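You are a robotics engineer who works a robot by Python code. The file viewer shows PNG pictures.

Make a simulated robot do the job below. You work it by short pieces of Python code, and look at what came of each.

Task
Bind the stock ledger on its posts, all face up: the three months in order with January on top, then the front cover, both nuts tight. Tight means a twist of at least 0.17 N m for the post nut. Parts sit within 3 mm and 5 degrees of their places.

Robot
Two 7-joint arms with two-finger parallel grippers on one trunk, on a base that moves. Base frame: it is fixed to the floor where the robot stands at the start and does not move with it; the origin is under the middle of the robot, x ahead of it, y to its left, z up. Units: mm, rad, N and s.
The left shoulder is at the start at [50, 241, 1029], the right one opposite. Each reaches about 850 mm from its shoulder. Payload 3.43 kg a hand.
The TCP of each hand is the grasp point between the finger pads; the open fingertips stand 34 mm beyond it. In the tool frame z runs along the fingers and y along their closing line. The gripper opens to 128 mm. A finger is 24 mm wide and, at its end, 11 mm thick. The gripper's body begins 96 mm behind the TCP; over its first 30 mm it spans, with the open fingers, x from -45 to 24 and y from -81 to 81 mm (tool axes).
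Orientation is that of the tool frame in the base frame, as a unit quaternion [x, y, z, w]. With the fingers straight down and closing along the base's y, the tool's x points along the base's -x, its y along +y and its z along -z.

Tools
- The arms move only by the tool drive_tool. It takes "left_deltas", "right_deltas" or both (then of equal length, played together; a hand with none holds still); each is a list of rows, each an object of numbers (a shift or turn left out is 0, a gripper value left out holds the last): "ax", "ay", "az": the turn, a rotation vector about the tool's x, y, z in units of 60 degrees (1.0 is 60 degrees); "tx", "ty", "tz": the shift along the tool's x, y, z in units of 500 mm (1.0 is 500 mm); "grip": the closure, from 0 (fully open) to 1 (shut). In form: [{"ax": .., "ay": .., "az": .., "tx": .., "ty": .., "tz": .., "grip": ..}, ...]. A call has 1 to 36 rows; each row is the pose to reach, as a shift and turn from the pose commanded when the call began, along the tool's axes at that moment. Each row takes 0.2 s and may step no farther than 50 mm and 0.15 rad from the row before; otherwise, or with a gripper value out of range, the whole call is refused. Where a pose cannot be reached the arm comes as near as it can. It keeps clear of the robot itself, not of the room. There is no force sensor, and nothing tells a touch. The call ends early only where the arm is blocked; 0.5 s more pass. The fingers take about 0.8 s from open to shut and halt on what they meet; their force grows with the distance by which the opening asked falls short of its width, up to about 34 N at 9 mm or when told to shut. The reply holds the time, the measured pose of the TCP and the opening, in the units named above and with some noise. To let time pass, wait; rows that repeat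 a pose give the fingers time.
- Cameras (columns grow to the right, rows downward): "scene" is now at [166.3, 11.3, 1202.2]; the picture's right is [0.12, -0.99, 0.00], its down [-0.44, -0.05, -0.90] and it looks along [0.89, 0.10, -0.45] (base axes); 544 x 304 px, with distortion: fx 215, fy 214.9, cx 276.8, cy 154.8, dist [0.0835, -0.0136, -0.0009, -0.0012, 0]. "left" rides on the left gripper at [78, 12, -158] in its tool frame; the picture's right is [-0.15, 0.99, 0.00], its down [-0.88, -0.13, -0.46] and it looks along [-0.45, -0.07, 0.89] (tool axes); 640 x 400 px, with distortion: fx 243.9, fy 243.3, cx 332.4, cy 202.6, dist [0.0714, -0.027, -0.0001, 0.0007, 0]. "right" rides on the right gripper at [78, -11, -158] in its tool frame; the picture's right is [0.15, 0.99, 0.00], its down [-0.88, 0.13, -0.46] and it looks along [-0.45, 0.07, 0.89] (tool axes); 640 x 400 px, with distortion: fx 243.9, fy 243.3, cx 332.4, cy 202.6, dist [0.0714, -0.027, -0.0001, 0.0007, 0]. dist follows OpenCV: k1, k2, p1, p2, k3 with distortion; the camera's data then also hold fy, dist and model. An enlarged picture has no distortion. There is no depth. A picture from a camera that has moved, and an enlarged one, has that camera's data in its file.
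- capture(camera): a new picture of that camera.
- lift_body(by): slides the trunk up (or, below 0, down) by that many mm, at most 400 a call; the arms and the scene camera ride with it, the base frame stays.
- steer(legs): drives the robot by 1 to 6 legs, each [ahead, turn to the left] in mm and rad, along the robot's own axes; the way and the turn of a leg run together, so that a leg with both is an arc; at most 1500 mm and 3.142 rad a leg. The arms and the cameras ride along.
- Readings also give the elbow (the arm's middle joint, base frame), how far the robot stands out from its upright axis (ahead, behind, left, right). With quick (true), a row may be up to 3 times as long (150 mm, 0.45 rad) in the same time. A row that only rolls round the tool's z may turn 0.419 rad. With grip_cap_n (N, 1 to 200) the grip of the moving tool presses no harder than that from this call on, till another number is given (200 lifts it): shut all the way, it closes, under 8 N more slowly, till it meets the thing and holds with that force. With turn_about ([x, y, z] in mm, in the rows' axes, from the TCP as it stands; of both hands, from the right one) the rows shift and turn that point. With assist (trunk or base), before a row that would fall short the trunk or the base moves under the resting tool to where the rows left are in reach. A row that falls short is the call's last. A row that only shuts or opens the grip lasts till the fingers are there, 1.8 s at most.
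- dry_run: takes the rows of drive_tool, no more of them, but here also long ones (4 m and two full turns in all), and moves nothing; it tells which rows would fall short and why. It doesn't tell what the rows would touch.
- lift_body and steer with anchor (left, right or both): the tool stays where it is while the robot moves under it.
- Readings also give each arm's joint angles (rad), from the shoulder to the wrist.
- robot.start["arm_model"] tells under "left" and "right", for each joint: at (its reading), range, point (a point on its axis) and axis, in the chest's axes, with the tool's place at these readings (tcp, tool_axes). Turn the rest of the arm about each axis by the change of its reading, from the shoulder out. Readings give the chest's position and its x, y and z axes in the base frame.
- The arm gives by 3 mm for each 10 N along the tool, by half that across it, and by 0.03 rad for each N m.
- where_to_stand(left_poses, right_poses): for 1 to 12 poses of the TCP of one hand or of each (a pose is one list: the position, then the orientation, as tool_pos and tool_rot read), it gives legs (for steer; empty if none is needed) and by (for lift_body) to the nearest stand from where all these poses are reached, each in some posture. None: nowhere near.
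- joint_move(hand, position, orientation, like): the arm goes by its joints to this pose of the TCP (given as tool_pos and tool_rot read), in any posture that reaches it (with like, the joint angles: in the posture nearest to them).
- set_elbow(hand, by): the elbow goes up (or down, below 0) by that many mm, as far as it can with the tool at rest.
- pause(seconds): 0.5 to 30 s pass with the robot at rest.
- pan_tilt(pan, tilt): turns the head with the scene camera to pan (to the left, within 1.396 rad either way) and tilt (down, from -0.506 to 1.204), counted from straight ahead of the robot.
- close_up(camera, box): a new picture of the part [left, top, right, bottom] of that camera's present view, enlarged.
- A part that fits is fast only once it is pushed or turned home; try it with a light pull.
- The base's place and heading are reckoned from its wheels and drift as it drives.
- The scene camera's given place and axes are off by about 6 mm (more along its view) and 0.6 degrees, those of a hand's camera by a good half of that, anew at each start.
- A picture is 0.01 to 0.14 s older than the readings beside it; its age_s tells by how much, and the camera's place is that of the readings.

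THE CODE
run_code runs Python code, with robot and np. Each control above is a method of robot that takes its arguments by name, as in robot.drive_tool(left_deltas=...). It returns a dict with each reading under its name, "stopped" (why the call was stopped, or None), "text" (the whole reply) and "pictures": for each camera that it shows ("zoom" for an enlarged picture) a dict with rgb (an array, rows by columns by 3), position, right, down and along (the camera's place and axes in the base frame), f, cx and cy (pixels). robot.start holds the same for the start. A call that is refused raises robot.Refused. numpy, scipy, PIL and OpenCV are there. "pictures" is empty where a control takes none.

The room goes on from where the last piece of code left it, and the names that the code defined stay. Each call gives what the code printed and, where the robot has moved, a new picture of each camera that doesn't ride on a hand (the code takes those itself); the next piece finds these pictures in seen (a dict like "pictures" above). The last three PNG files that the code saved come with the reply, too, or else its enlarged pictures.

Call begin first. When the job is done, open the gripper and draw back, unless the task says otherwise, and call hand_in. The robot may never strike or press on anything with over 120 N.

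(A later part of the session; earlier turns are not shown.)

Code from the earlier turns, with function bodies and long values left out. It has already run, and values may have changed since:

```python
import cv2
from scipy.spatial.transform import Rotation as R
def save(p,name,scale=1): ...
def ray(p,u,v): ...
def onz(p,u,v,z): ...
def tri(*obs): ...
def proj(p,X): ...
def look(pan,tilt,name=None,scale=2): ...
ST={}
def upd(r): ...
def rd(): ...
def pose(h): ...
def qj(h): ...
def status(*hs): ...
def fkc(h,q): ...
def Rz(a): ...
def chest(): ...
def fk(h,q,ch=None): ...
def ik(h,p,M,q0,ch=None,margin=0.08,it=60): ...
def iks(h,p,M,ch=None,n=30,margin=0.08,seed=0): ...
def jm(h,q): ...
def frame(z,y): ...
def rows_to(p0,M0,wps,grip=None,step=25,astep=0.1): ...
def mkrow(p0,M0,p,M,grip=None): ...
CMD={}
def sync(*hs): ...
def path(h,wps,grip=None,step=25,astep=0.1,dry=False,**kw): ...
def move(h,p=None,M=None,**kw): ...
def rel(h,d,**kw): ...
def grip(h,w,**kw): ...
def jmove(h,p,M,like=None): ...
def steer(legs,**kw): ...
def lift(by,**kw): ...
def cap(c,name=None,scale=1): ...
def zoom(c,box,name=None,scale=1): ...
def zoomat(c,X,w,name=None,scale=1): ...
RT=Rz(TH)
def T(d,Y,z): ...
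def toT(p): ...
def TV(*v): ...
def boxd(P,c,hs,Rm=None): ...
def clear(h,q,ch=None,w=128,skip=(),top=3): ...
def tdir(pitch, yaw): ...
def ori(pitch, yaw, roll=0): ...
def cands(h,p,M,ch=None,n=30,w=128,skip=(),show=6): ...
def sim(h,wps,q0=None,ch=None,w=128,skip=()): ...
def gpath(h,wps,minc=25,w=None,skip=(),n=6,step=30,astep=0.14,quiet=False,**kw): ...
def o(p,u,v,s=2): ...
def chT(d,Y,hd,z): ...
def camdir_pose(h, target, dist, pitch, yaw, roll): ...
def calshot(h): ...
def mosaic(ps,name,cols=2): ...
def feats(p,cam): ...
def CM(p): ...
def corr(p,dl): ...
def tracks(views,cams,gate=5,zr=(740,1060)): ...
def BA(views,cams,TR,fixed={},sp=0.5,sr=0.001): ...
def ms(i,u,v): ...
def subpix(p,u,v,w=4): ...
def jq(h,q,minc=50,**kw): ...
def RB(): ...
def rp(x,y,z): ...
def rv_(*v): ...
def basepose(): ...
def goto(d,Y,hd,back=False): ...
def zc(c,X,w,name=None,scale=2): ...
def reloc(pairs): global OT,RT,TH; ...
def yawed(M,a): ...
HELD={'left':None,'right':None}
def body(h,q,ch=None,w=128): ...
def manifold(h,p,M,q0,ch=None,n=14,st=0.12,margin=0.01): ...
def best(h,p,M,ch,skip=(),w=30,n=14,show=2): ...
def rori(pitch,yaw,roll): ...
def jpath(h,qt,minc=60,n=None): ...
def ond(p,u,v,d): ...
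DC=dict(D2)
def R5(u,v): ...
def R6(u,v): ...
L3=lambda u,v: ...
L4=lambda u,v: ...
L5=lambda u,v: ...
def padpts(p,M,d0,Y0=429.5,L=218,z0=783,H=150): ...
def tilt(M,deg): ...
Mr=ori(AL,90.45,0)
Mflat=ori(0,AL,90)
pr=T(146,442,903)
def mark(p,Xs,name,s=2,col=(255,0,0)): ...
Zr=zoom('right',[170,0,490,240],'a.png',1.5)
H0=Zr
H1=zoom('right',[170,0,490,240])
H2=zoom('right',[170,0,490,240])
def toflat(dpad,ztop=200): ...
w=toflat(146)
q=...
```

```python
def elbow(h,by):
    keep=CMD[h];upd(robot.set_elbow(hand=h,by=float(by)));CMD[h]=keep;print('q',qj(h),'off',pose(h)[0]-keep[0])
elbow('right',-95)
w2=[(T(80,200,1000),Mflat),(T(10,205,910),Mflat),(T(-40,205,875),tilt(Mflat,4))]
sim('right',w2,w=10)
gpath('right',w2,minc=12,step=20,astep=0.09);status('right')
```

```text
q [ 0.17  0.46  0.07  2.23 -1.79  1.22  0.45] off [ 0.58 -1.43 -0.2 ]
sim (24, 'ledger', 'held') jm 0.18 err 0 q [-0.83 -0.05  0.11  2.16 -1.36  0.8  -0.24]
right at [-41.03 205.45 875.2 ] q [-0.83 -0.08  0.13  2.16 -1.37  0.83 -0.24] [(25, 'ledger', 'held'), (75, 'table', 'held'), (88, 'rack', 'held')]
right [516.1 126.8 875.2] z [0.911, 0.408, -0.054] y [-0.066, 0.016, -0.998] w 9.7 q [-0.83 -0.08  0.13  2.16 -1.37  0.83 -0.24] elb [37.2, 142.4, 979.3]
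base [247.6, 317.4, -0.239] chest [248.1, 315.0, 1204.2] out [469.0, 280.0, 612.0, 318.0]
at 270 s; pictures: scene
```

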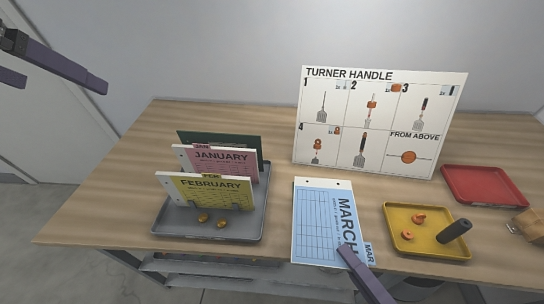

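```python
HC=cap('scene')['position'];print(toT(HC))
def sightclear(h,q,targets,w=5):
    P,r,nm=body(h,q,None,w);out=999
    for X in targets:
        d=(X-HC);L=np.linalg.norm(d);d/=L;s=np.clip((P-HC)@d,0,L);out=min(out,(np.linalg.norm(P-HC-np.outer(s,d),axis=1)-r).min())
    return round(out)
tgs=[T(185,295,830),T(185,215,830)]
for pit,yaw,dist in [(72,-60,290),(72,-90,290),(60,-80,290),(80,-90,290),(65,-110,290),(72,-45,290),(55,-70,300)]:
    p,M=camdir_pose('left',T(187,255,828),dist,pit,yaw,0);print(pit,yaw,toT(p).round(),end=' ')
    q=sim('left',[(p+[0,0,120],M),(p,M)],w=5);print('   sight',sightclear('left',q,tgs))
```

```text
[-187.24  344.01 1341.9 ]
72 -60 [169. 287. 943.] sim (77, 'ledger', 'finger') jm 0.35 err 0 q [ 1.3   0.27 -1.32  1.52 -1.91  1.42  0.2 ]
   sight 17
72 -90 [187. 292. 943.] sim (77, 'ledger', 'finger') jm 0.38 err 0 q [ 1.31  0.23 -1.28  1.28 -1.72  1.44 -0.52]
   sight 39
60 -80 [177. 314. 933.] sim (47, 'rack', 'body') jm 0.36 err 0 q [ 1.19  0.45 -1.24  1.55 -1.75  1.22 -0.35]
   sight 26
80 -90 [187. 276. 947.] sim (81, 'ledger', 'finger') jm 0.28 err 0 q [ 1.38  0.08 -1.33  1.15 -1.76  1.54 -0.5 ]
   sight 46
65 -110 [205. 303. 938.] sim (61, 'rack', 'body') jm 0.36 err 0 q [ 1.3   0.19 -1.23  1.03 -1.56  1.47 -1.09]
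   sight 48
72 -45 [161. 281. 943.] sim (77, 'ledger', 'finger') jm 0.3 err 0 q [ 1.3   0.24 -1.35  1.57 -2.    1.45  0.54]
   sight 15
55 -70 [162. 323. 937.] sim (42, 'rack', 'body') jm 0.32 err 0 q [ 1.14  0.57 -1.25  1.76 -1.87  1.1  -0.07]
   sight 20
at 270 s; pictures: none, as the robot has not moved
```

```python
grip('left',4)
LV=camdir_pose('left',T(187,255,828),300,72,-90,0)
gpath('left',[(T(170,520,1120),ori(65,-50,0)),(LV[0]+[0,0,120],LV[1]),LV],minc=30)
robot.pan_tilt(pan=-0.2,tilt=0.85);rd()
ZLp=zc('left',T(175,255,828),135,'a.png');ZSp=zc('scene',T(175,255,828),80,'b.png')
```

```text
left at [186.19 293.8  954.5 ] q [ 1.34  0.23 -1.31  1.29 -1.69  1.44 -0.51] [(87, 'ledger', 'finger'), (101, 'rack', 'body'), (125, 'card', 'body')]
at 279 s; pictures: scene, a.png, b.png
```

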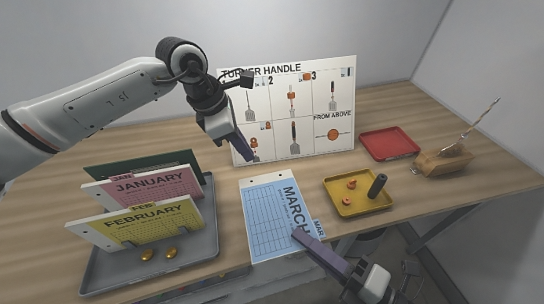

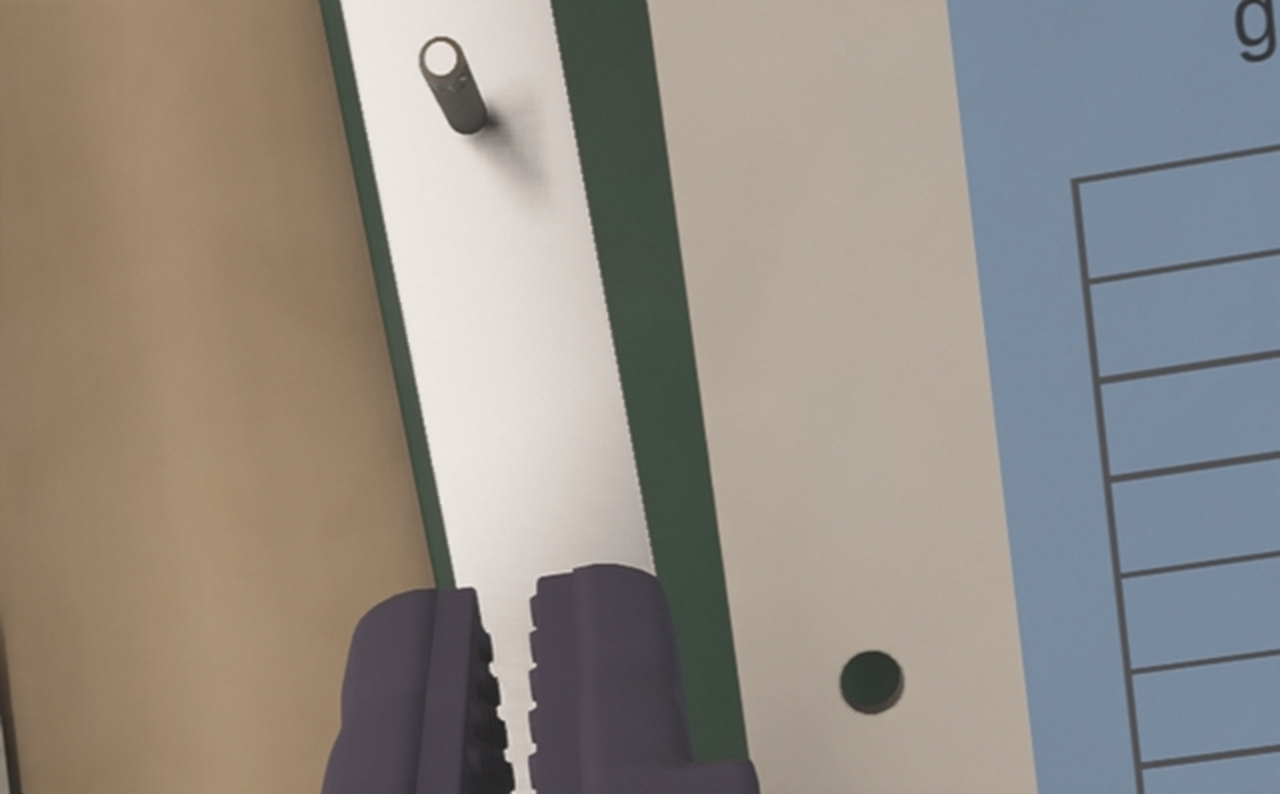

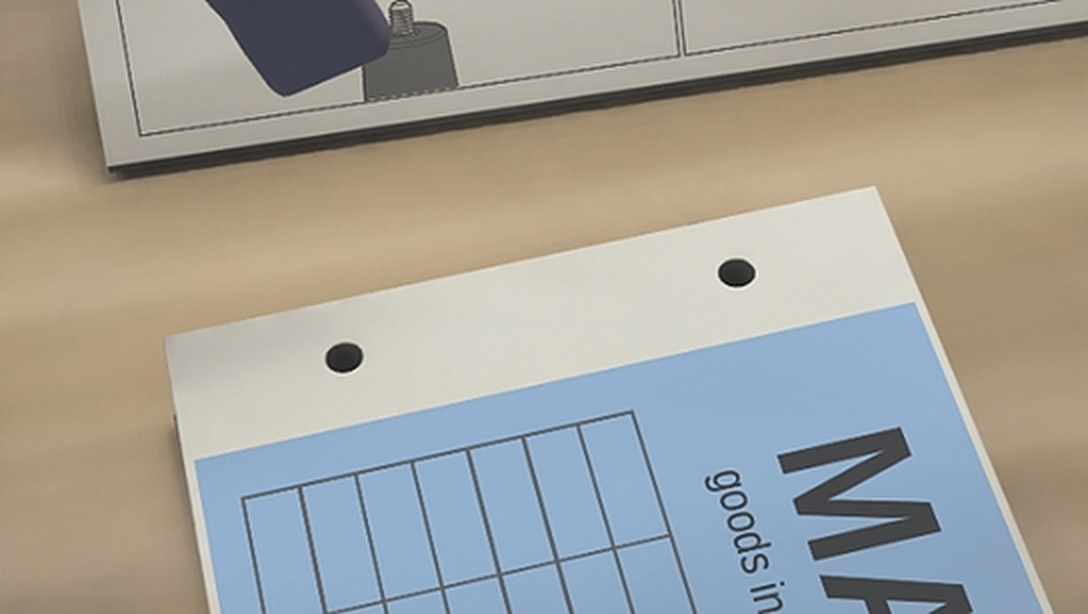

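```python
cpos=LV[0]+LV[1]@[78,12,-158];M=ori(83,-90,0);LV=(cpos-M@[78,12,-158],M)
gpath('left',[LV],minc=30)
gpath('right',[(T(-75,205,866),tilt(Mflat,3))],minc=10,step=15);rd()
BOXL=None
def boxat(c,X,w):
    p=corr(cap(c),DC[c]);u,v=proj(p,X)[0];H,W=p['rgb'].shape[:2];hh=w*H/W;return [u-w/2,v-hh/2,u+w/2,v+hh/2]
BOXL=boxat('left',T(187,255,828),150);BOXS=boxat('scene',T(180,255,828),70)
def shot(c,name=None,s=2): return corr(zoom(c,BOXL if c=='left' else BOXS,name,s),DC[c])
ZLp=shot('left','a.png');ZSp=shot('scene','b.png');status('right')
```

```text
left at [185.66 326.91 963.5 ] q [ 1.42  0.22 -1.36  1.28 -1.7   1.58 -0.48] [(84, 'rack', 'finger'), (97, 'ledger', 'finger'), (136, 'card', 'finger')]
right at [-76.06 204.86 864.8 ] q [-0.92 -0.12  0.16  2.12 -1.26  0.9  -0.42] [(15, 'ledger', 'held'), (65, 'table', 'held'), (84, 'rack', 'held')]
right [482.1 133.4 864.7] z [0.914, 0.404, -0.044] y [-0.052, 0.008, -0.999] w 9.7 q [-0.92 -0.12  0.15  2.12 -1.26  0.91 -0.42] elb [21.0, 158.6, 1004.1]
base [247.6, 317.3, -0.239] chest [249.2, 315.3, 1206.7] out [590.0, 280.0, 356.0, 321.0]
at 282 s; pictures: scene, a.png, b.png
```

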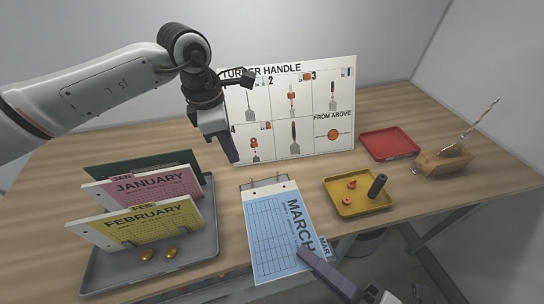

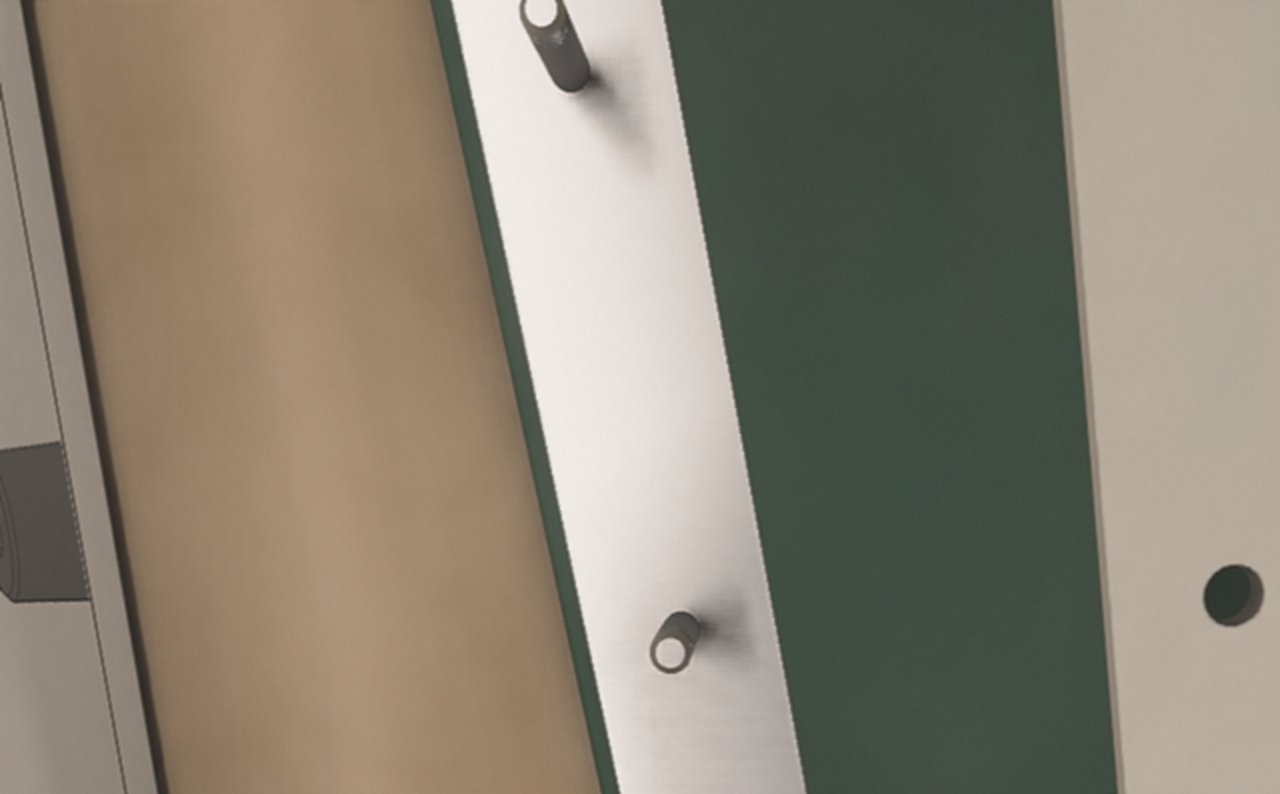

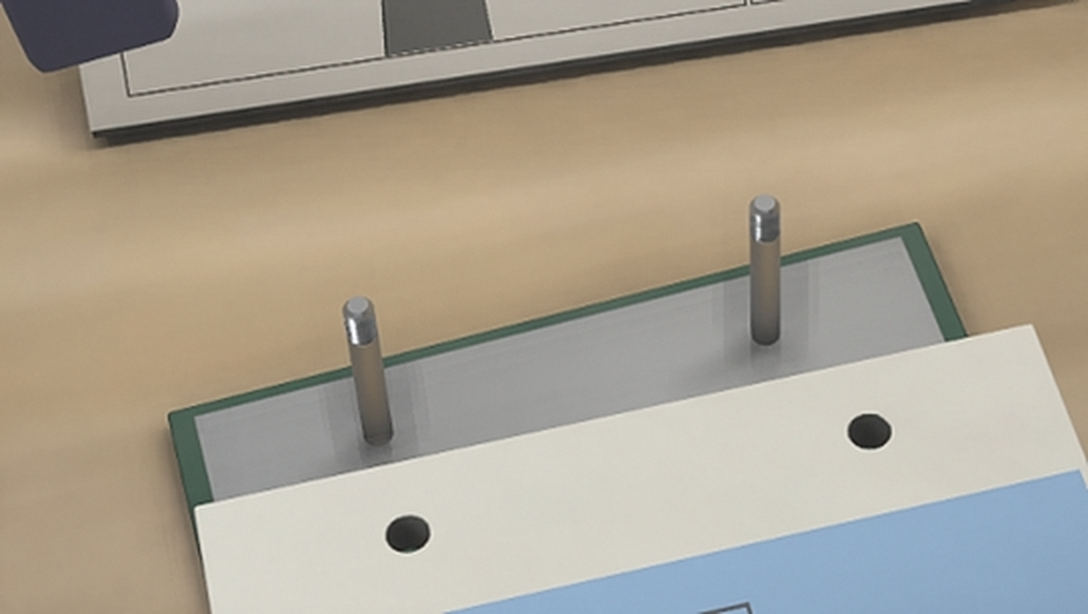

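```python
PL_,e1=tri(o(ZLp,669,653),o(ZSp,358.5,303));PR_,e2=tri(o(ZLp,541,12),o(ZSp,764.5,203.5))
print(toT(PL_),e1,toT(PR_),e2,np.linalg.norm(PL_-PR_))
print('base of posts',toT(tri(o(ZLp,682,629),o(ZSp,377,433))[0]),toT(tri(o(ZLp,572,73),o(ZSp,765.5,333))[0]))
hL,e=tri(o(ZLp,1233,595),o(ZSp,408,533));print('hole L',toT(hL),e)
hR=onz(*o(ZSp,869,431),hL[2]);print('hole R',toT(hR),np.linalg.norm(hL-hR))
print('cams',toT(ZLp['position']),toT(ZSp['position']))
def findhole(p,X,rmm=3.7,search=8,dark=True):
    u,v=proj(p,X)[0];k=p['f']/((X-p['position'])@p['along']);rp_=rmm*k;S=int((search+rmm)*k)
    g=cv2.GaussianBlur(p['rgb'].astype(np.float32).mean(2),(0,0),0.8);H,W=g.shape
    x0,y0=max(0,int(u)-S),max(0,int(v)-S);sub=g[y0:int(v)+S+1,x0:int(u)+S+1]
    up=cv2.resize(sub,None,fx=4,fy=4,interpolation=cv2.INTER_CUBIC);bg=np.median(up)
    m=(np.abs(up-bg)>0.3*np.percentile(np.abs(up-bg),99)).astype(np.uint8) if not dark else (up<bg*0.72).astype(np.uint8)
    best=None
    for c in cv2.findContours(m,cv2.RETR_EXTERNAL,cv2.CHAIN_APPROX_NONE)[0]:
        if len(c)<20:continue
        (cx,cy),(a,b),an=cv2.fitEllipse(c);cx,cy=(cx+.5)/4-.5+x0,(cy+.5)/4-.5+y0
        sc=abs(max(a,b)/8/rp_-1)+abs(cv2.contourArea(c)/(np.pi*a*b/4)-1)*3
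        if best is None or sc<best[0]:best=(sc,cx,cy,max(a,b)/4/k)
    return best
print(findhole(ZLp,hL),findhole(ZSp,hL),findhole(ZSp,hR))
```

```text
[188.68 288.67 828.27] [0.26, 0.26] [192.46 208.94 827.45] [0.17, 0.17] 79.8231032032526
base of posts [188.35 288.81 785.2 ] [192.08 209.11 785.11]
hole L [117.34 289.87 859.32] [0.25, 0.25]
hole R [117.19 209.81 859.32] 80.0547158221727
cams [ 173.12  266.91 1130.22] [-188.2   305.65 1341.17]
(np.float64(0.06811530711946923), 616.2223052978516, 297.26133728027344, np.float64(7.9028144647681255)) (np.float64(0.01999172730076315), 203.43940353393555, 266.5973815917969, np.float64(7.546150264896436)) (np.float64(0.017442123566995704), 434.24231338500977, 215.31505584716797, np.float64(7.509629261087477))
at 282 s; pictures: none, as the robot has not moved
```

```python
def setref():
    global BOXL,BOXS,REF
    BOXL=boxat('left',T(205,250,835),230);BOXS=boxat('scene',T(192,250,832),90)
    REF={}
    for c in('left','scene'):
        p=shot(c);g=cv2.cvtColor(p['rgb'],cv2.COLOR_RGB2GRAY);L=[]
        for u,v in cv2.goodFeaturesToTrack(g,60,0.02,14)[:,0]:
            u,v=int(u),int(v)
            if not(28<u<g.shape[1]-28 and 24<v<g.shape[0]-24):continue
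            oo,dd=ray(p,u,v);a=toT(oo);b=RT.T@dd;n=np.array([1,-0.045,-0.5]);s=(266-390-n@a)/(n@b);X=a+b*s
            if X[2]>779 and X[1]<340 and s>0:L.append((T(*X),g[v-12:v+13,u-12:u+13].copy()))
        REF[c]=(p,L);print(c,len(L),'landmarks')
def rshot(c):
    p=shot(c);g=cv2.cvtColor(p['rgb'],cv2.COLOR_RGB2GRAY);res=[]
    for X,tp in REF[c][1]:
        u,v=proj(p,X)[0];iu,iv=int(round(u)),int(round(v));S=22
        if not(S<=iu<g.shape[1]-S and S<=iv<g.shape[0]-S):continue
        m=cv2.matchTemplate(g[iv-S:iv+S+1,iu-S:iu+S+1],tp,cv2.TM_CCOEFF_NORMED);j,i=np.unravel_index(m.argmax(),m.shape)
        if m[j,i]<0.9 or min(i,j)==0 or max(i,j)==m.shape[0]-1:continue
        di=(m[j,i-1]-m[j,i+1])/(2*(m[j,i-1]-2*m[j,i]+m[j,i+1]));dj=(m[j-1,i]-m[j+1,i])/(2*(m[j-1,i]-2*m[j,i]+m[j+1,i]))
        res.append((iu+i+di-(S-12)-u,iv+j+dj-(S-12)-v))
    if res:
        sh=np.median(res,0);p['cx']=p['cx']+sh[0];p['cy']=p['cy']+sh[1]
    p['reg']=(len(res),np.round(np.median(res,0),2).tolist() if res else None);return p
setref()
A_,B_=REF['left'][0],REF['scene'][0]
mark(A_,[PL_,PR_]+[l[0] for l in REF['left'][1]],'a.png');mark(B_,[PL_,PR_]+[l[0] for l in REF['scene'][1]],'b.png')
print(rshot('left')['reg'],rshot('scene')['reg'])
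```

```text
left 17 landmarks
scene 14 landmarks
(17, [-0.0, 0.0]) (14, [0.0, -0.01])
at 282 s; pictures: a.png, b.png
```

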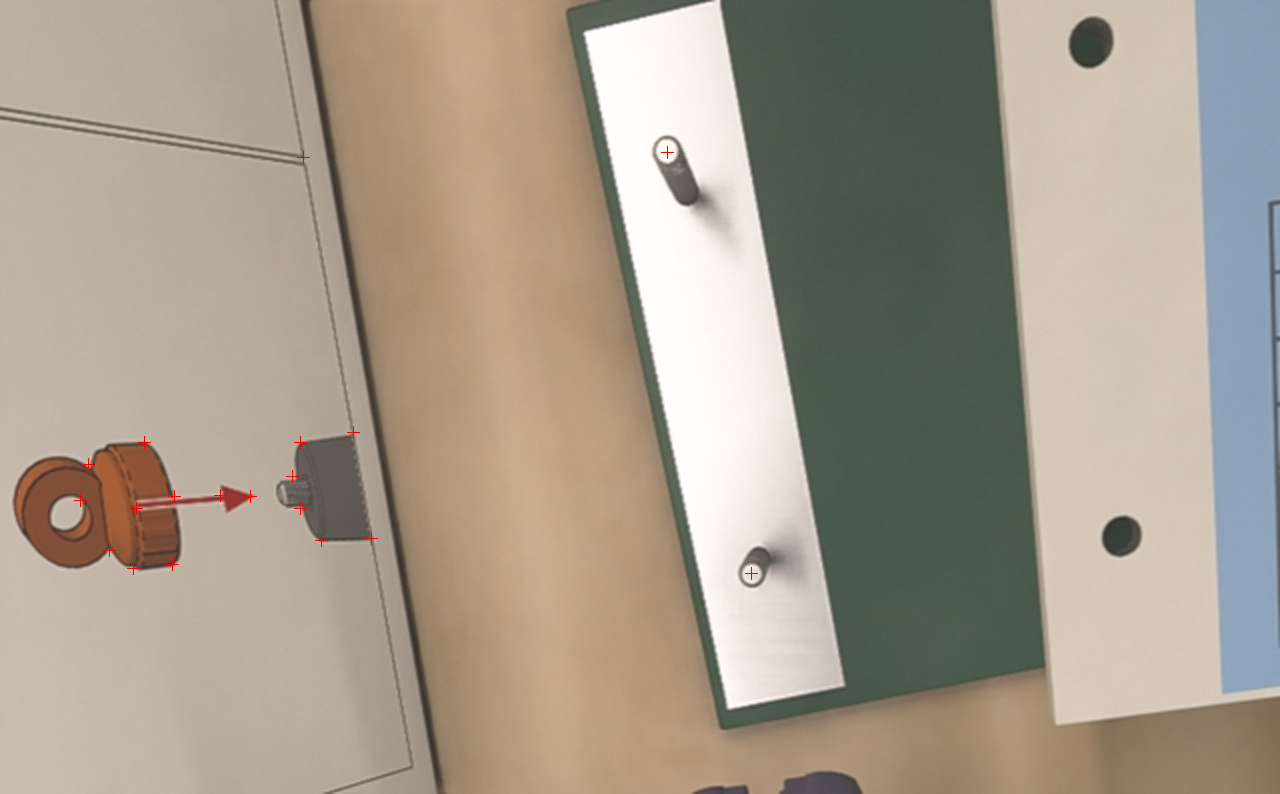

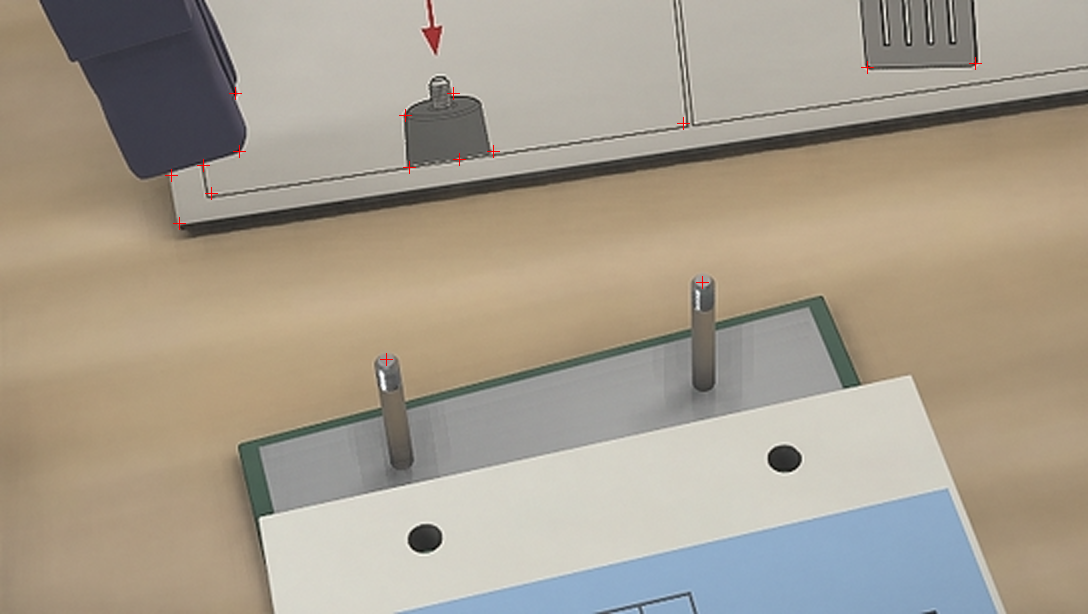

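```python
def set_HT(hs):
    global HT
    p,M=CMD['right'];HT=[M.T@(h-p) for h in hs]
def holes(dark=True,show=True):
    global LS,SS
    p,M=CMD['right'];LS,SS=rshot('left'),rshot('scene');out=[]
    for ht in HT:
        X=p+M@ht;a,b=findhole(LS,X,dark=dark),findhole(SS,X,dark=dark)
        Xn,e=tri((LS,a[1],a[2]),(SS,b[1],b[2]));out.append(Xn)
        if a[0]>0.3 or b[0]>0.3 or max(e)>0.8:print('  doubtful',np.round(a,2),np.round(b,2),e)
    if show:print('holes-posts',RT.T@(out[0]-PL_),RT.T@(out[1]-PR_),'gap',round(np.linalg.norm(out[0]-out[1]),2),'reg',LS['reg'],SS['reg'])
    return out
def correct(hs,above,dd=0.3,rot=True):
    p,M=CMD['right'];a=hs[0]-hs[1];b=PL_-PR_;b=np.r_[b[:2],0];a/=np.linalg.norm(a);b/=np.linalg.norm(b)
    Rc=R.from_rotvec(np.cross(a,b)*(1 if rot else 0)).as_matrix();mid=(hs[0]+hs[1])/2
    tgt=(PL_+PR_)/2+[0,0,above]+TV(dd,0,0)
    return tgt+Rc@(p-mid),Rc@M
set_HT([hL,hR]);hs=holes();set_HT(hs)
p,M=correct(hs,22);print(toT(p));path('right',[(p,M)],step=12);hs=holes();set_HT(hs)
p,M=correct(hs,16);path('right',[(p,M)],step=12);hs=holes();set_HT(hs)
mark(LS,[PL_,PR_]+hs,'a.png');mark(SS,[PL_,PR_]+hs,'b.png');status('right')
```

```text
holes-posts [-71.28   1.27  30.87] [-75.25   0.97  31.88] gap 80.03 reg (17, [-0.0, -0.0]) (14, [0.0, -0.01])
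[  1.03 194.37 856.53]
  doubtful [  1.02 369.25 293.64   6.94] [  0.01 185.47 144.23   7.47] [0.11, 0.11]
  doubtful [  0.81 322.13  63.65   7.93] [  0.01 348.64 104.14   7.43] [0.21, 0.21]
holes-posts [ 1.77  0.66 22.34] [ 1.84  0.24 23.15] gap 80.24 reg (17, [0.08, -0.03]) (13, [-0.23, -0.18])
holes-posts [-0.05 -0.68 15.28] [-0.01 -1.   16.1 ] gap 80.13 reg (17, [0.0, -0.2]) (12, [-0.1, -0.14])
right [554.8 106.3 851. ] z [0.892, 0.451, -0.044] y [-0.055, 0.011, -0.998] w 9.7 q [-0.64  0.01  0.13  2.   -1.35  0.84 -0.21] elb [73.6, 105.4, 947.7]
base [247.6, 317.3, -0.239] chest [249.1, 314.2, 1203.2] out [590.0, 280.0, 356.0, 335.0]
at 284 s; pictures: scene, a.png, b.png
```

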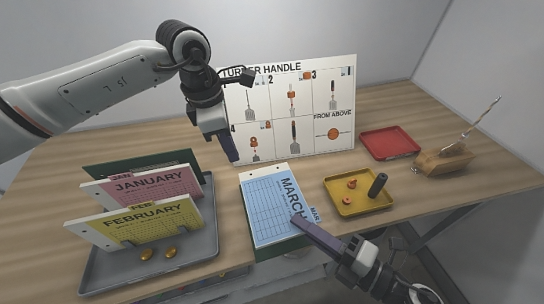

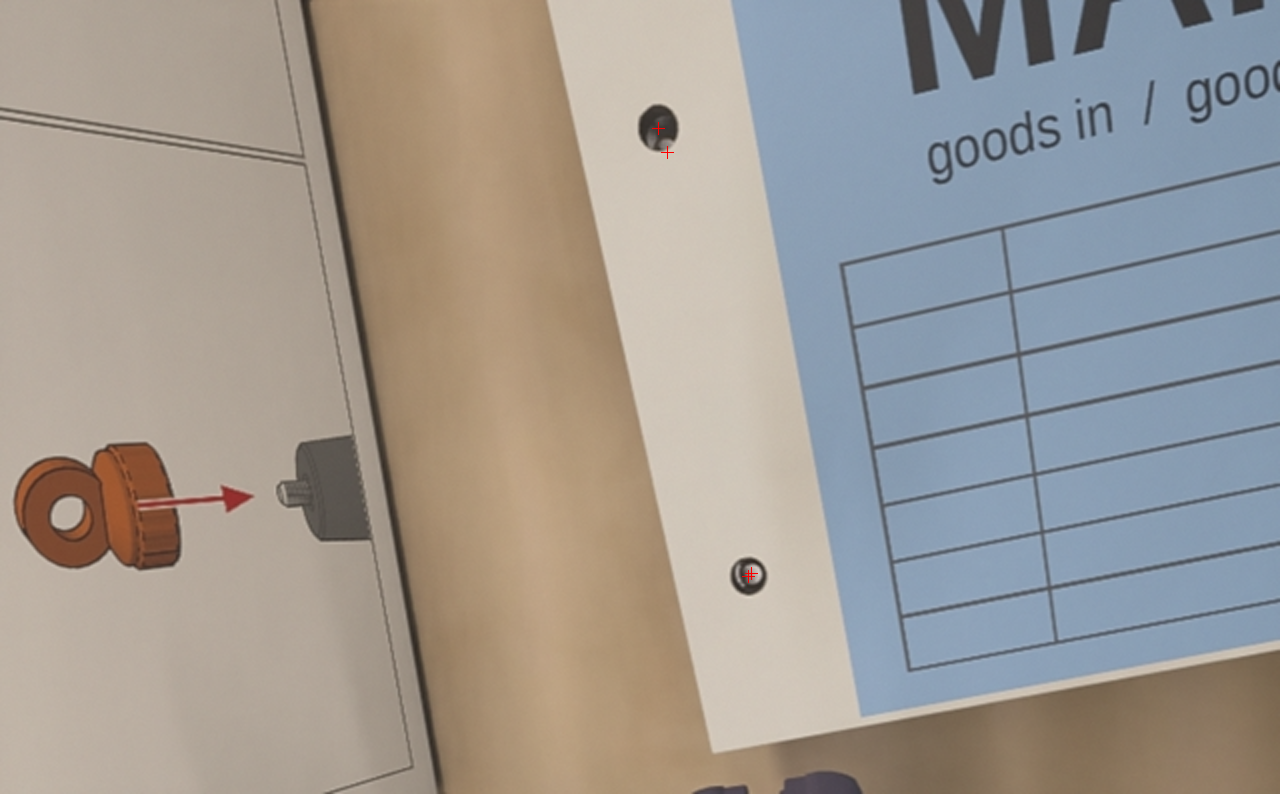

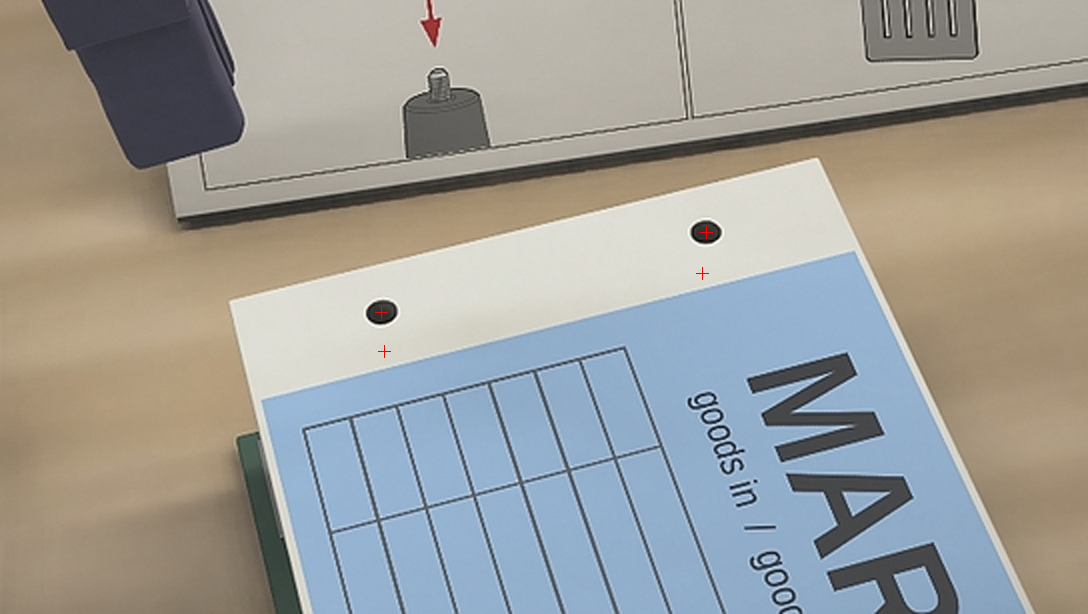

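```python
def findhole(p,X,rmm=3.75,search=6,dark=True):
    # fit the hole's rim: circle in a level plane, best radial edge response
    u,v=proj(p,X)[0];k=p['f']/((X-p['position'])@p['along'])
    g=cv2.GaussianBlur(p['rgb'].astype(np.float32),(0,0),0.6)
    an=np.linspace(0,2*np.pi,48,endpoint=False);circ=np.c_[np.cos(an),np.sin(an),0*an]
    off=lambda r:proj(p,X+circ*r)-[u,v]
    oi,oo,oo2=off(rmm-0.55),off(rmm+0.55),off(rmm+1.6)
    def samp(C,of):
        P=(C[:,None,:]+of[None]).astype(np.float32);return cv2.remap(g,P[...,0],P[...,1],cv2.INTER_LINEAR,borderMode=cv2.BORDER_REPLICATE)
    def score(C):
        a,b,c=samp(C,oi),samp(C,oo),samp(C,oo2);bg=np.median(c,axis=1,keepdims=True);n=np.linalg.norm(bg,axis=2)
        return (np.sqrt(np.linalg.norm(a-bg,axis=2)/n)-np.sqrt(np.linalg.norm(b-bg,axis=2)/n)*0.8).mean(1)
    c=np.array([u,v])
    for S,st in((search*k,0.7),(1.2,0.1)):
        gx=np.arange(-S,S+1e-6,st);C=c+np.stack(np.meshgrid(gx,gx),-1).reshape(-1,2);s=score(C);c=C[s.argmax()]
    m=s>s.max()-0.02;c=C[m].mean(0)
    return (max(0,0.5-s.max()),c[0],c[1],s.max())
hs=holes();print([np.round(findhole(S_,h),2) for S_ in(LS,SS) for h in hs])
p,M=correct(hs,12.5);path('right',[(p,M)],step=5);hs=holes();set_HT(hs)
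```

```text
holes-posts [-0.05 -0.7  15.35] [ 0.   -0.97 16.12] gap 80.09 reg (17, [0.0, -0.19]) (12, [-0.1, -0.14])
[array([  0.  , 373.82, 287.59,   0.69]), array([  0.  , 328.57,  63.48,   0.7 ]), array([  0.  , 190.46, 155.65,   0.74]), array([  0.  , 352.48, 115.64,   0.74])]
holes-posts [-0.01  0.42 12.32] [ 0.13  0.21 12.97] gap 80.03 reg (17, [-0.03, -0.14]) (13, [-0.06, -0.04])
at 285 s; pictures: scene, 376_zoom.png, 378_zoom.png, 379_zoom.png
```

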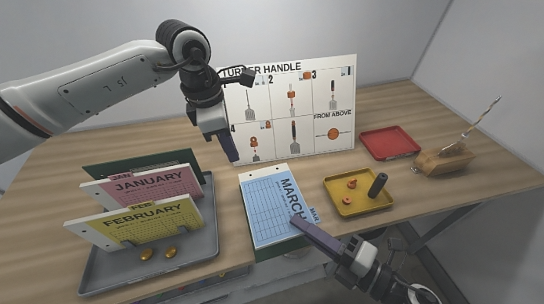

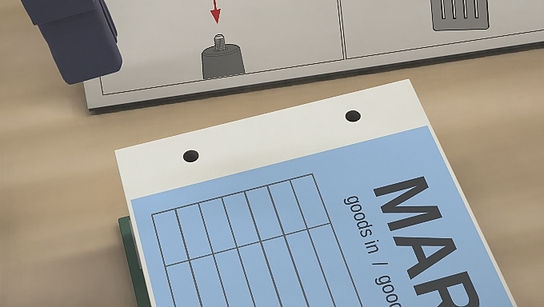

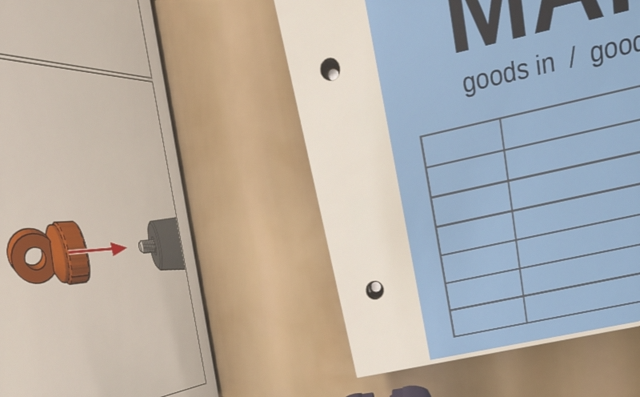

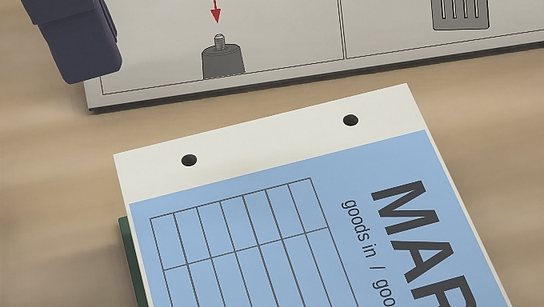

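```python
def crop(p,X,w,h,s=2):
    u,v=proj(p,X)[0];im=cv2.getRectSubPix(p['rgb'],(w,h),(float(u),float(v)));return cv2.resize(im,None,fx=s,fy=s,interpolation=cv2.INTER_CUBIC)
def view2(name='a.png'):
    m=(PL_+PR_)/2;mosaic([np.ascontiguousarray(np.rot90(crop(LS,m,150,320),-1)),crop(SS,m,320,150)],name,2)
def descend(levels):
    hs=holes(show=False)
    for ab in levels:
        cur=((hs[0]+hs[1]-PL_-PR_)/2);ct=RT.T@cur
        d=TV(np.clip((0.3-ct[0])*0.5,-.4,.4),np.clip(-ct[1]*0.5,-.4,.4),ab-cur[2]);rel('right',d,step=3)
        hs=holes();new=((hs[0]+hs[1]-PL_-PR_)/2)[2]
        if new-ab>1.8:print('NOT FOLLOWING',ab,new);break
        set_HT(hs)
    view2()
descend([8.5,5,1.5]);print(pose('right')[0]-CMD['right'][0])
```

```text
holes-posts [0.08 0.23 9.24] [ 0.19  0.03 10.  ] gap 80.03 reg (17, [-0.13, 0.03]) (14, [-0.2, 0.03])
holes-posts [0.24 0.04 3.3 ] [ 0.25 -0.2   3.98] gap 80.06 reg (17, [-0.07, 0.04]) (14, [-0.17, 0.04])
holes-posts [ 0.34 -0.06  0.97] [ 0.38 -0.33  1.79] gap 80.09 reg (17, [-0.15, -0.2]) (14, [-0.01, -0.03])
[ 0.13 -0.62 -0.29]
at 287 s; pictures: scene, a.png
```

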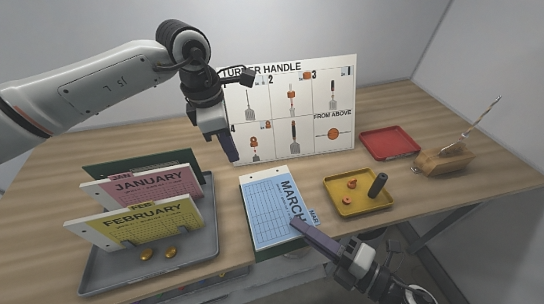

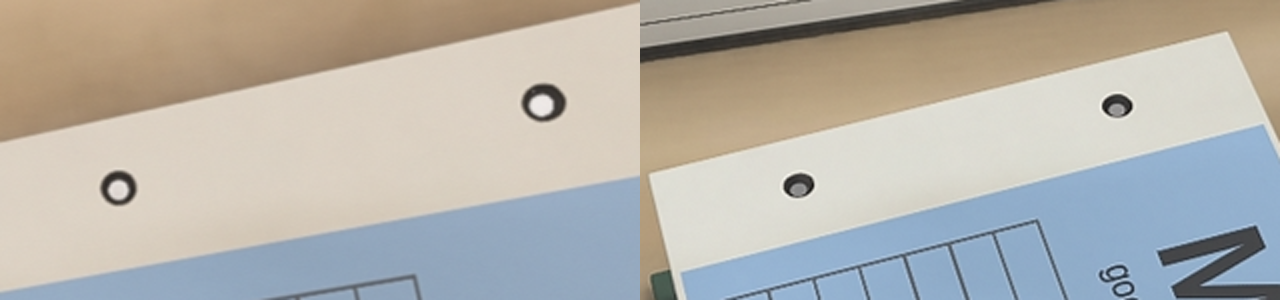

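```python
print(toT(pose('right')[0]))
rel('right',[0,0,-12],step=3);print(pose('right')[0]-CMD['right'][0])
rel('right',[0,0,-10],step=3);print(pose('right')[0]-CMD['right'][0],toT(pose('right')[0]))
LS,SS=rshot('left'),rshot('scene');view2('a.png')
print(grip('right',17));HELD['right']=None
Mw=CMD['right'][1];back=-Mw[:,2].copy();back[2]=0;back/=np.linalg.norm(back)
rel('right',back*15,step=4)
LS,SS=rshot('left'),rshot('scene');mark(SS,[PL_,PR_],'b.png',1)
zoom('right',[220,60,440,260],'c.png',1);
```

```text
[  0.26 194.22 835.4 ]
[ 0.13 -1.82 -0.59]
[0.93 0.18 0.11] [  0.9  195.16 813.8 ]
16.7
at 291 s; pictures: scene, a.png, b.png, c.png
```

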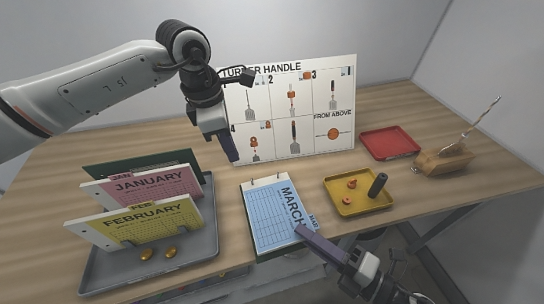

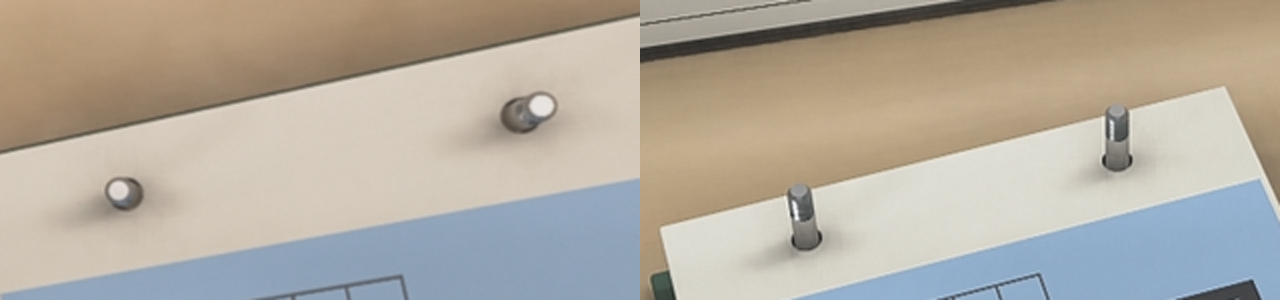

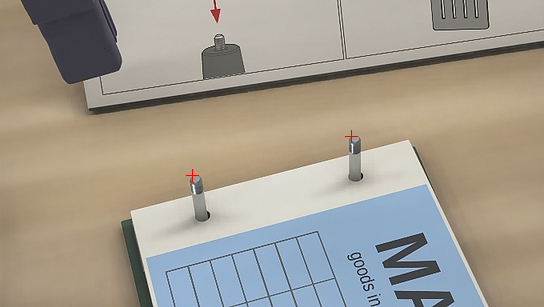

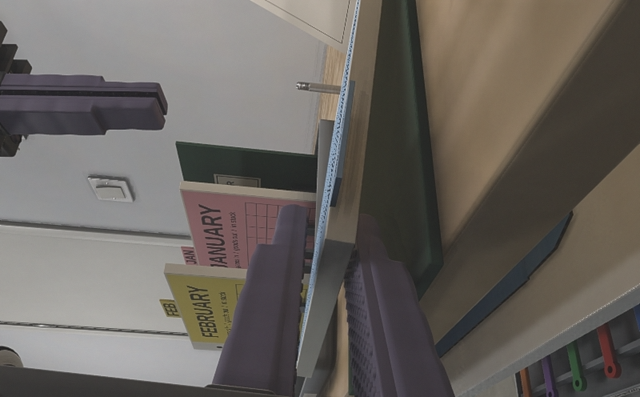

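```python
def findtop(p,X,search=14):
    # bright flat top of a post (4 mm disc) near X
    u,v=proj(p,X)[0];k=p['f']/((X-p['position'])@p['along'])
    g=cv2.GaussianBlur(p['rgb'].astype(np.float32).mean(2),(0,0),0.5)
    an=np.linspace(0,2*np.pi,32,endpoint=False);circ=np.c_[np.cos(an),np.sin(an),0*an];off=lambda r:proj(p,X+circ*r)-[u,v]
    def samp(C,of):
        P=(C[:,None,:]+of[None]).astype(np.float32);return cv2.remap(g,P[...,0],P[...,1],cv2.INTER_LINEAR,borderMode=cv2.BORDER_REPLICATE)
    c=np.array([u,v])
    for S,st in((search*k,0.6),(1.2,0.1)):
        gx=np.arange(-S,S+1e-6,st);C=c+np.stack(np.meshgrid(gx,gx),-1).reshape(-1,2);d=samp(C,off(1.5))-samp(C,off(2.5));s=d.mean(1)-0.5*d.std(1);c=C[s.argmax()]
    return s.max(),c[0],c[1]
def posts(update=True):
    global PL_,PR_,LS,SS
    LS,SS=rshot('left'),rshot('scene');out=[]
    for X in(PL_,PR_):
        s,u,v=findtop(LS,X);out.append(onz(LS,u,v,X[2]))
    print('posts',toT(out[0]),toT(out[1]),'moved',RT.T@(out[0]-PL_),RT.T@(out[1]-PR_),'gap',round(np.linalg.norm(out[0]-out[1]),2))
    if update:PL_,PR_=out
posts()
rel('right',TV(-10,0,-2),step=5);posts()
mark(LS,[PL_,PR_],'a.png',1)
```

```text
posts [186.39 287.53 828.27] [190.32 207.49 827.45] moved [-2.29 -1.13  0.  ] [-2.14 -1.44  0.  ] gap 80.14
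posts [185.29 286.94 828.27] [188.84 206.91 827.45] moved [-1.1  -0.59  0.  ] [-1.48 -0.58  0.  ] gap 80.11
at 292 s; pictures: scene, a.png
```

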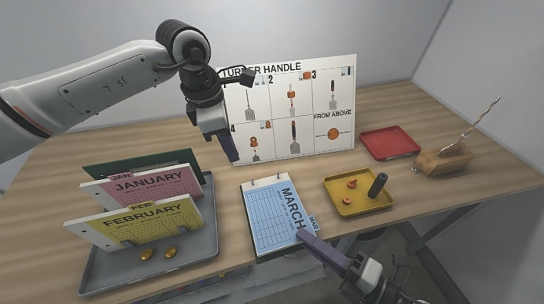

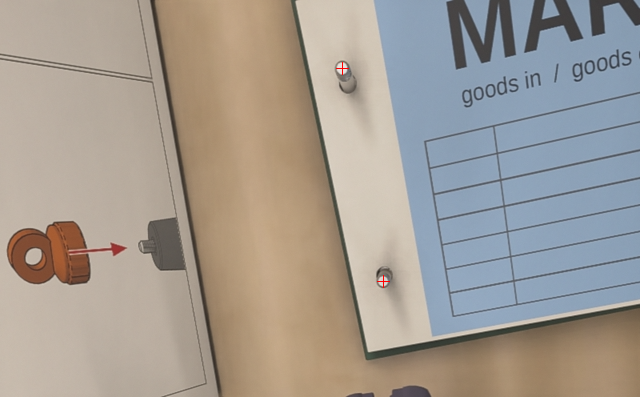

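```python
rel('right',TV(-8,0,-3.5),step=4);rel('right',TV(-30,0,0),step=5);rel('right',TV(-25,0,10),step=15)
posts()
Zs=zc('scene',T(100,250,795),170,'a.png',1.6);zoom('right',[220,40,440,240],'c.png',1);
```

```text
posts [182.61 285.76 828.27] [185.51 205.72 827.45] moved [-2.67 -1.19  0.  ] [-3.32 -1.19  0.  ] gap 80.09
at 296 s; pictures: scene, a.png, c.png
```

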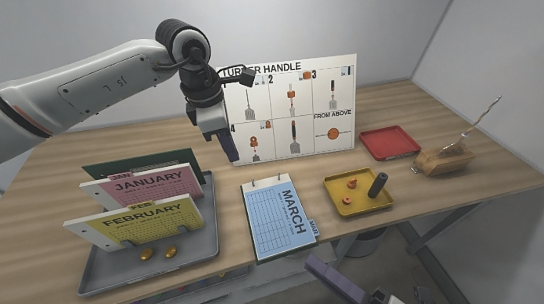

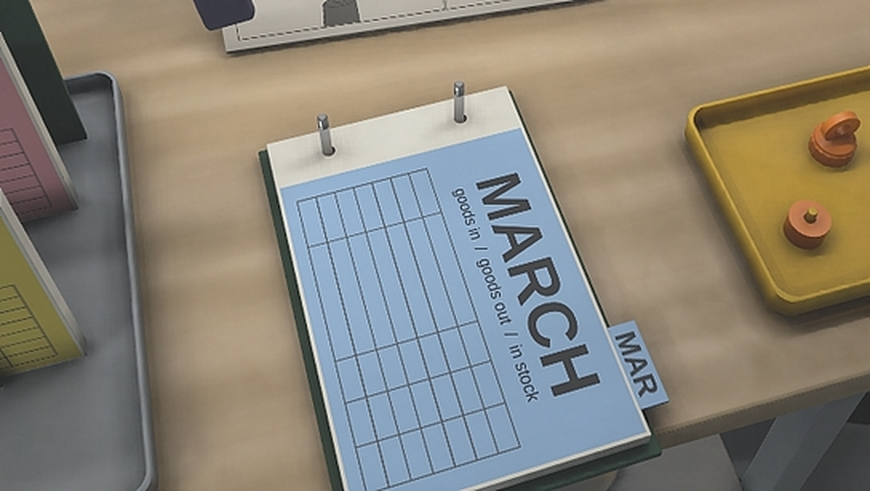

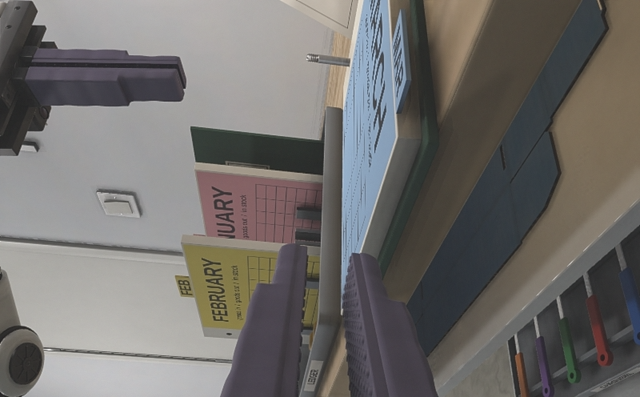

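```python
def left_park(): return gpath('left',[(LV[0]+[0,0,120],LV[1]),(T(170,520,1130),ori(65,-50,0)),(T(150,720,1150),ori(55,-15,0))],minc=30,quiet=True)
def left_view(): return gpath('left',[(T(170,520,1130),ori(65,-50,0)),(LV[0]+[0,0,120],LV[1]),LV],minc=30,quiet=True)
def to_rack(dpad,Yedge=429.5,ztop=933,w=30):
    global pr
    pr=T(dpad,Yedge+12.5,ztop-30);M=CMD['right'][1]
    ok=gpath('right',[(T(-40,200,900),M),(T(70,200,990),Mflat),(T(110,210,1040),ori(20,55,45))],minc=12,quiet=True)
    grip('right',w)
    ok=ok and gpath('right',[(T(min(dpad,170),290,1020),ori(35,80,0)),(pr-Mr[:,2]*100+[0,0,20],Mr),(pr-Mr[:,2]*70,Mr)],minc=-3)
    return ok
print(left_park());print(to_rack(101.4,428,931))
Zr=zoom('right',[240,100,440,230],'a.png',1)
```

```text
True
right at [100.64 383.33 941.  ] q [ 0.62  0.27 -0.67  1.7  -1.83  1.32 -0.78] [(6, 'rack', 'finger'), (107, 'ledger', 'finger'), (122, 'handle', 'fore')]
True
at 311 s; pictures: scene, a.png
```

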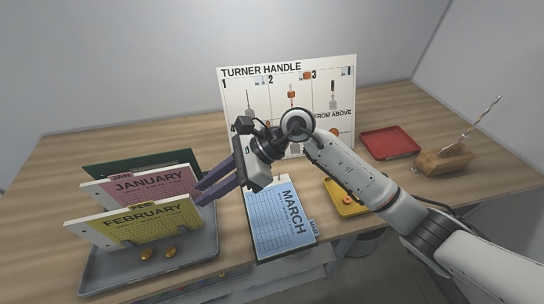

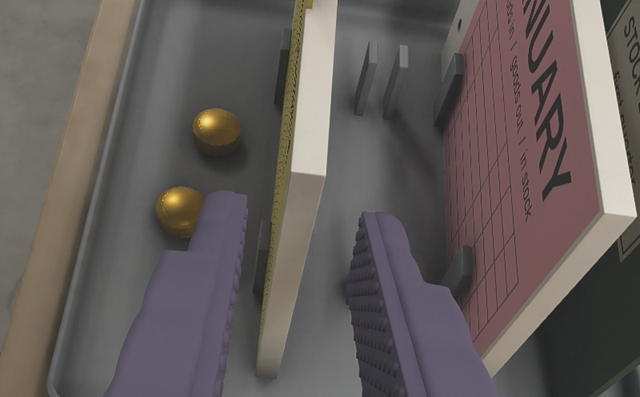

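```python
def pick(dpad,Y0=429.5,L=218,z0=783,H=150):
    if not gpath('right',[(pr,Mr)],minc=10,skip=('rack',),step=12,quiet=True):return False
    grip('right',16);grip('right',0,grip_cap_n=200);rd();print('width',ST['right_grip_width'],pose('right')[0]-CMD['right'][0])
    HELD['right']=padpts(pr,Mr,dpad,Y0,L,z0,H);a=zoom('right',[170,0,490,240])
    rel('right',[0,0,15],step=5);gpath('right',[(pr+[0,0,70],Mr)],minc=-5,skip=('rack',),step=10,quiet=True)
    b=zoom('right',[170,0,490,240]);mosaic([a,b],'a.png');return True
def carry(dpad,z=870,tl=3):
    w=toflat(dpad)
    ok=gpath('right',w[:1],minc=10,skip=('rack',),step=15,quiet=True) and gpath('right',w[1:3],minc=15,step=20,astep=0.09)
    if not ok:return False
    e=fkc('right',qj('right'))[2][3][2];elbow('right',-268-e)
    return gpath('right',[(T(80,200,1000),Mflat),(T(10,205,915),Mflat),(T(-80,205,z),tilt(Mflat,tl))],minc=8,step=20,astep=0.09)
pick(101.4,428)
```

```text
width 9.5 [-0.34 -0.28  0.9 ]
at 320 s; pictures: scene, a.png
```

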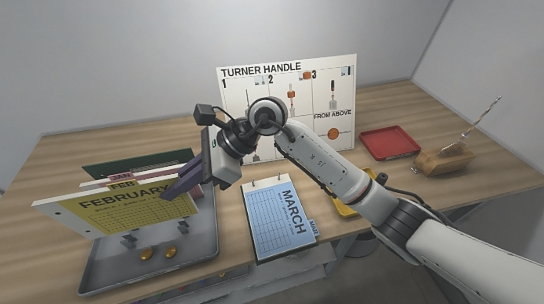

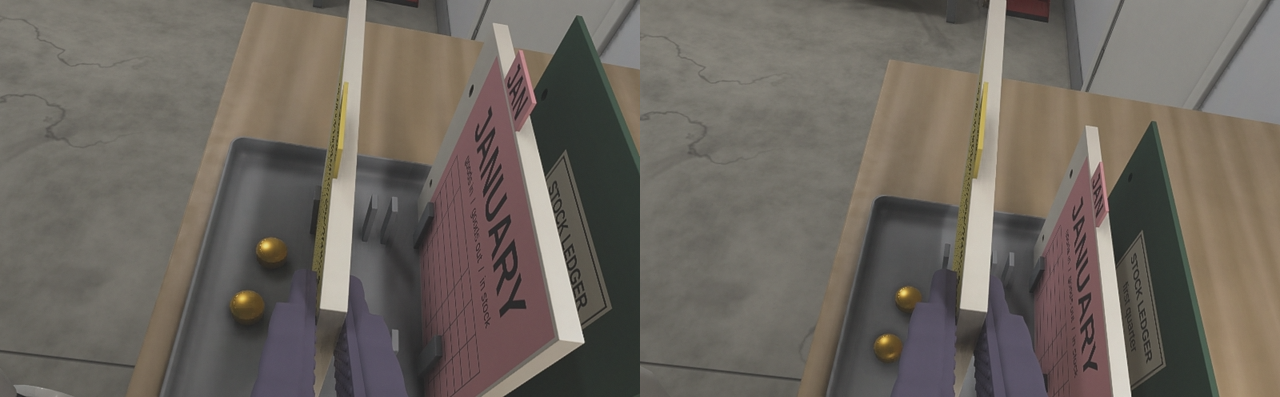

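```python
HT_mar=[h.copy() for h in HT]
print(carry(101.4,z=868));print(left_view());rd()
def newref():
    global PL_,PR_,LS,SS
    setref();LS,SS=REF['left'][0],REF['scene'][0];out=[]
    for X in(PL_,PR_):
        s,u,v=findtop(LS,X,8);X1=onz(LS,u,v,828);s2,u2,v2=findtop(SS,X1,3);Xn,e=tri((LS,u,v),(SS,u2,v2));print(toT(Xn),e,round(s),round(s2));out.append(Xn)
    PL_,PR_=out;print('gap',np.linalg.norm(PL_-PR_))
newref();hs=holes();set_HT(hs)
mark(LS,[PL_,PR_]+hs,'a.png',1);mark(SS,[PL_,PR_]+hs,'b.png',1)
```

```text
right at [ 110.61  188.86 1069.3 ] q [ 0.17  0.45  0.07  2.23 -1.79  1.22  0.44] [(85, 'rack', 'held'), (115, 'card', 'held'), (149, 'cardback', 'held')]
q [ 0.17  0.45  0.07  2.23 -1.79  1.22  0.44] off [ 0.18 -1.13 -0.6 ]
right at [-79.67 205.58 868.1 ] q [-0.94 -0.13  0.16  2.14 -1.27  0.92 -0.41] [(20, 'ledger', 'held'), (70, 'table', 'held'), (87, 'rack', 'held')]
True
True
left 17 landmarks
scene 15 landmarks
[184.12 285.66 825.3 ] [0.06, 0.06] 81 13
[187.04 205.27 825.64] [0.2, 0.2] 95 16
gap 80.4400696587581
holes-posts [-68.27   2.61  35.45] [-71.51   2.66  35.21] gap 80.33 reg (17, [-0.0, 0.0]) (15, [0.0, -0.01])
at 342 s; pictures: scene, a.png, b.png
```

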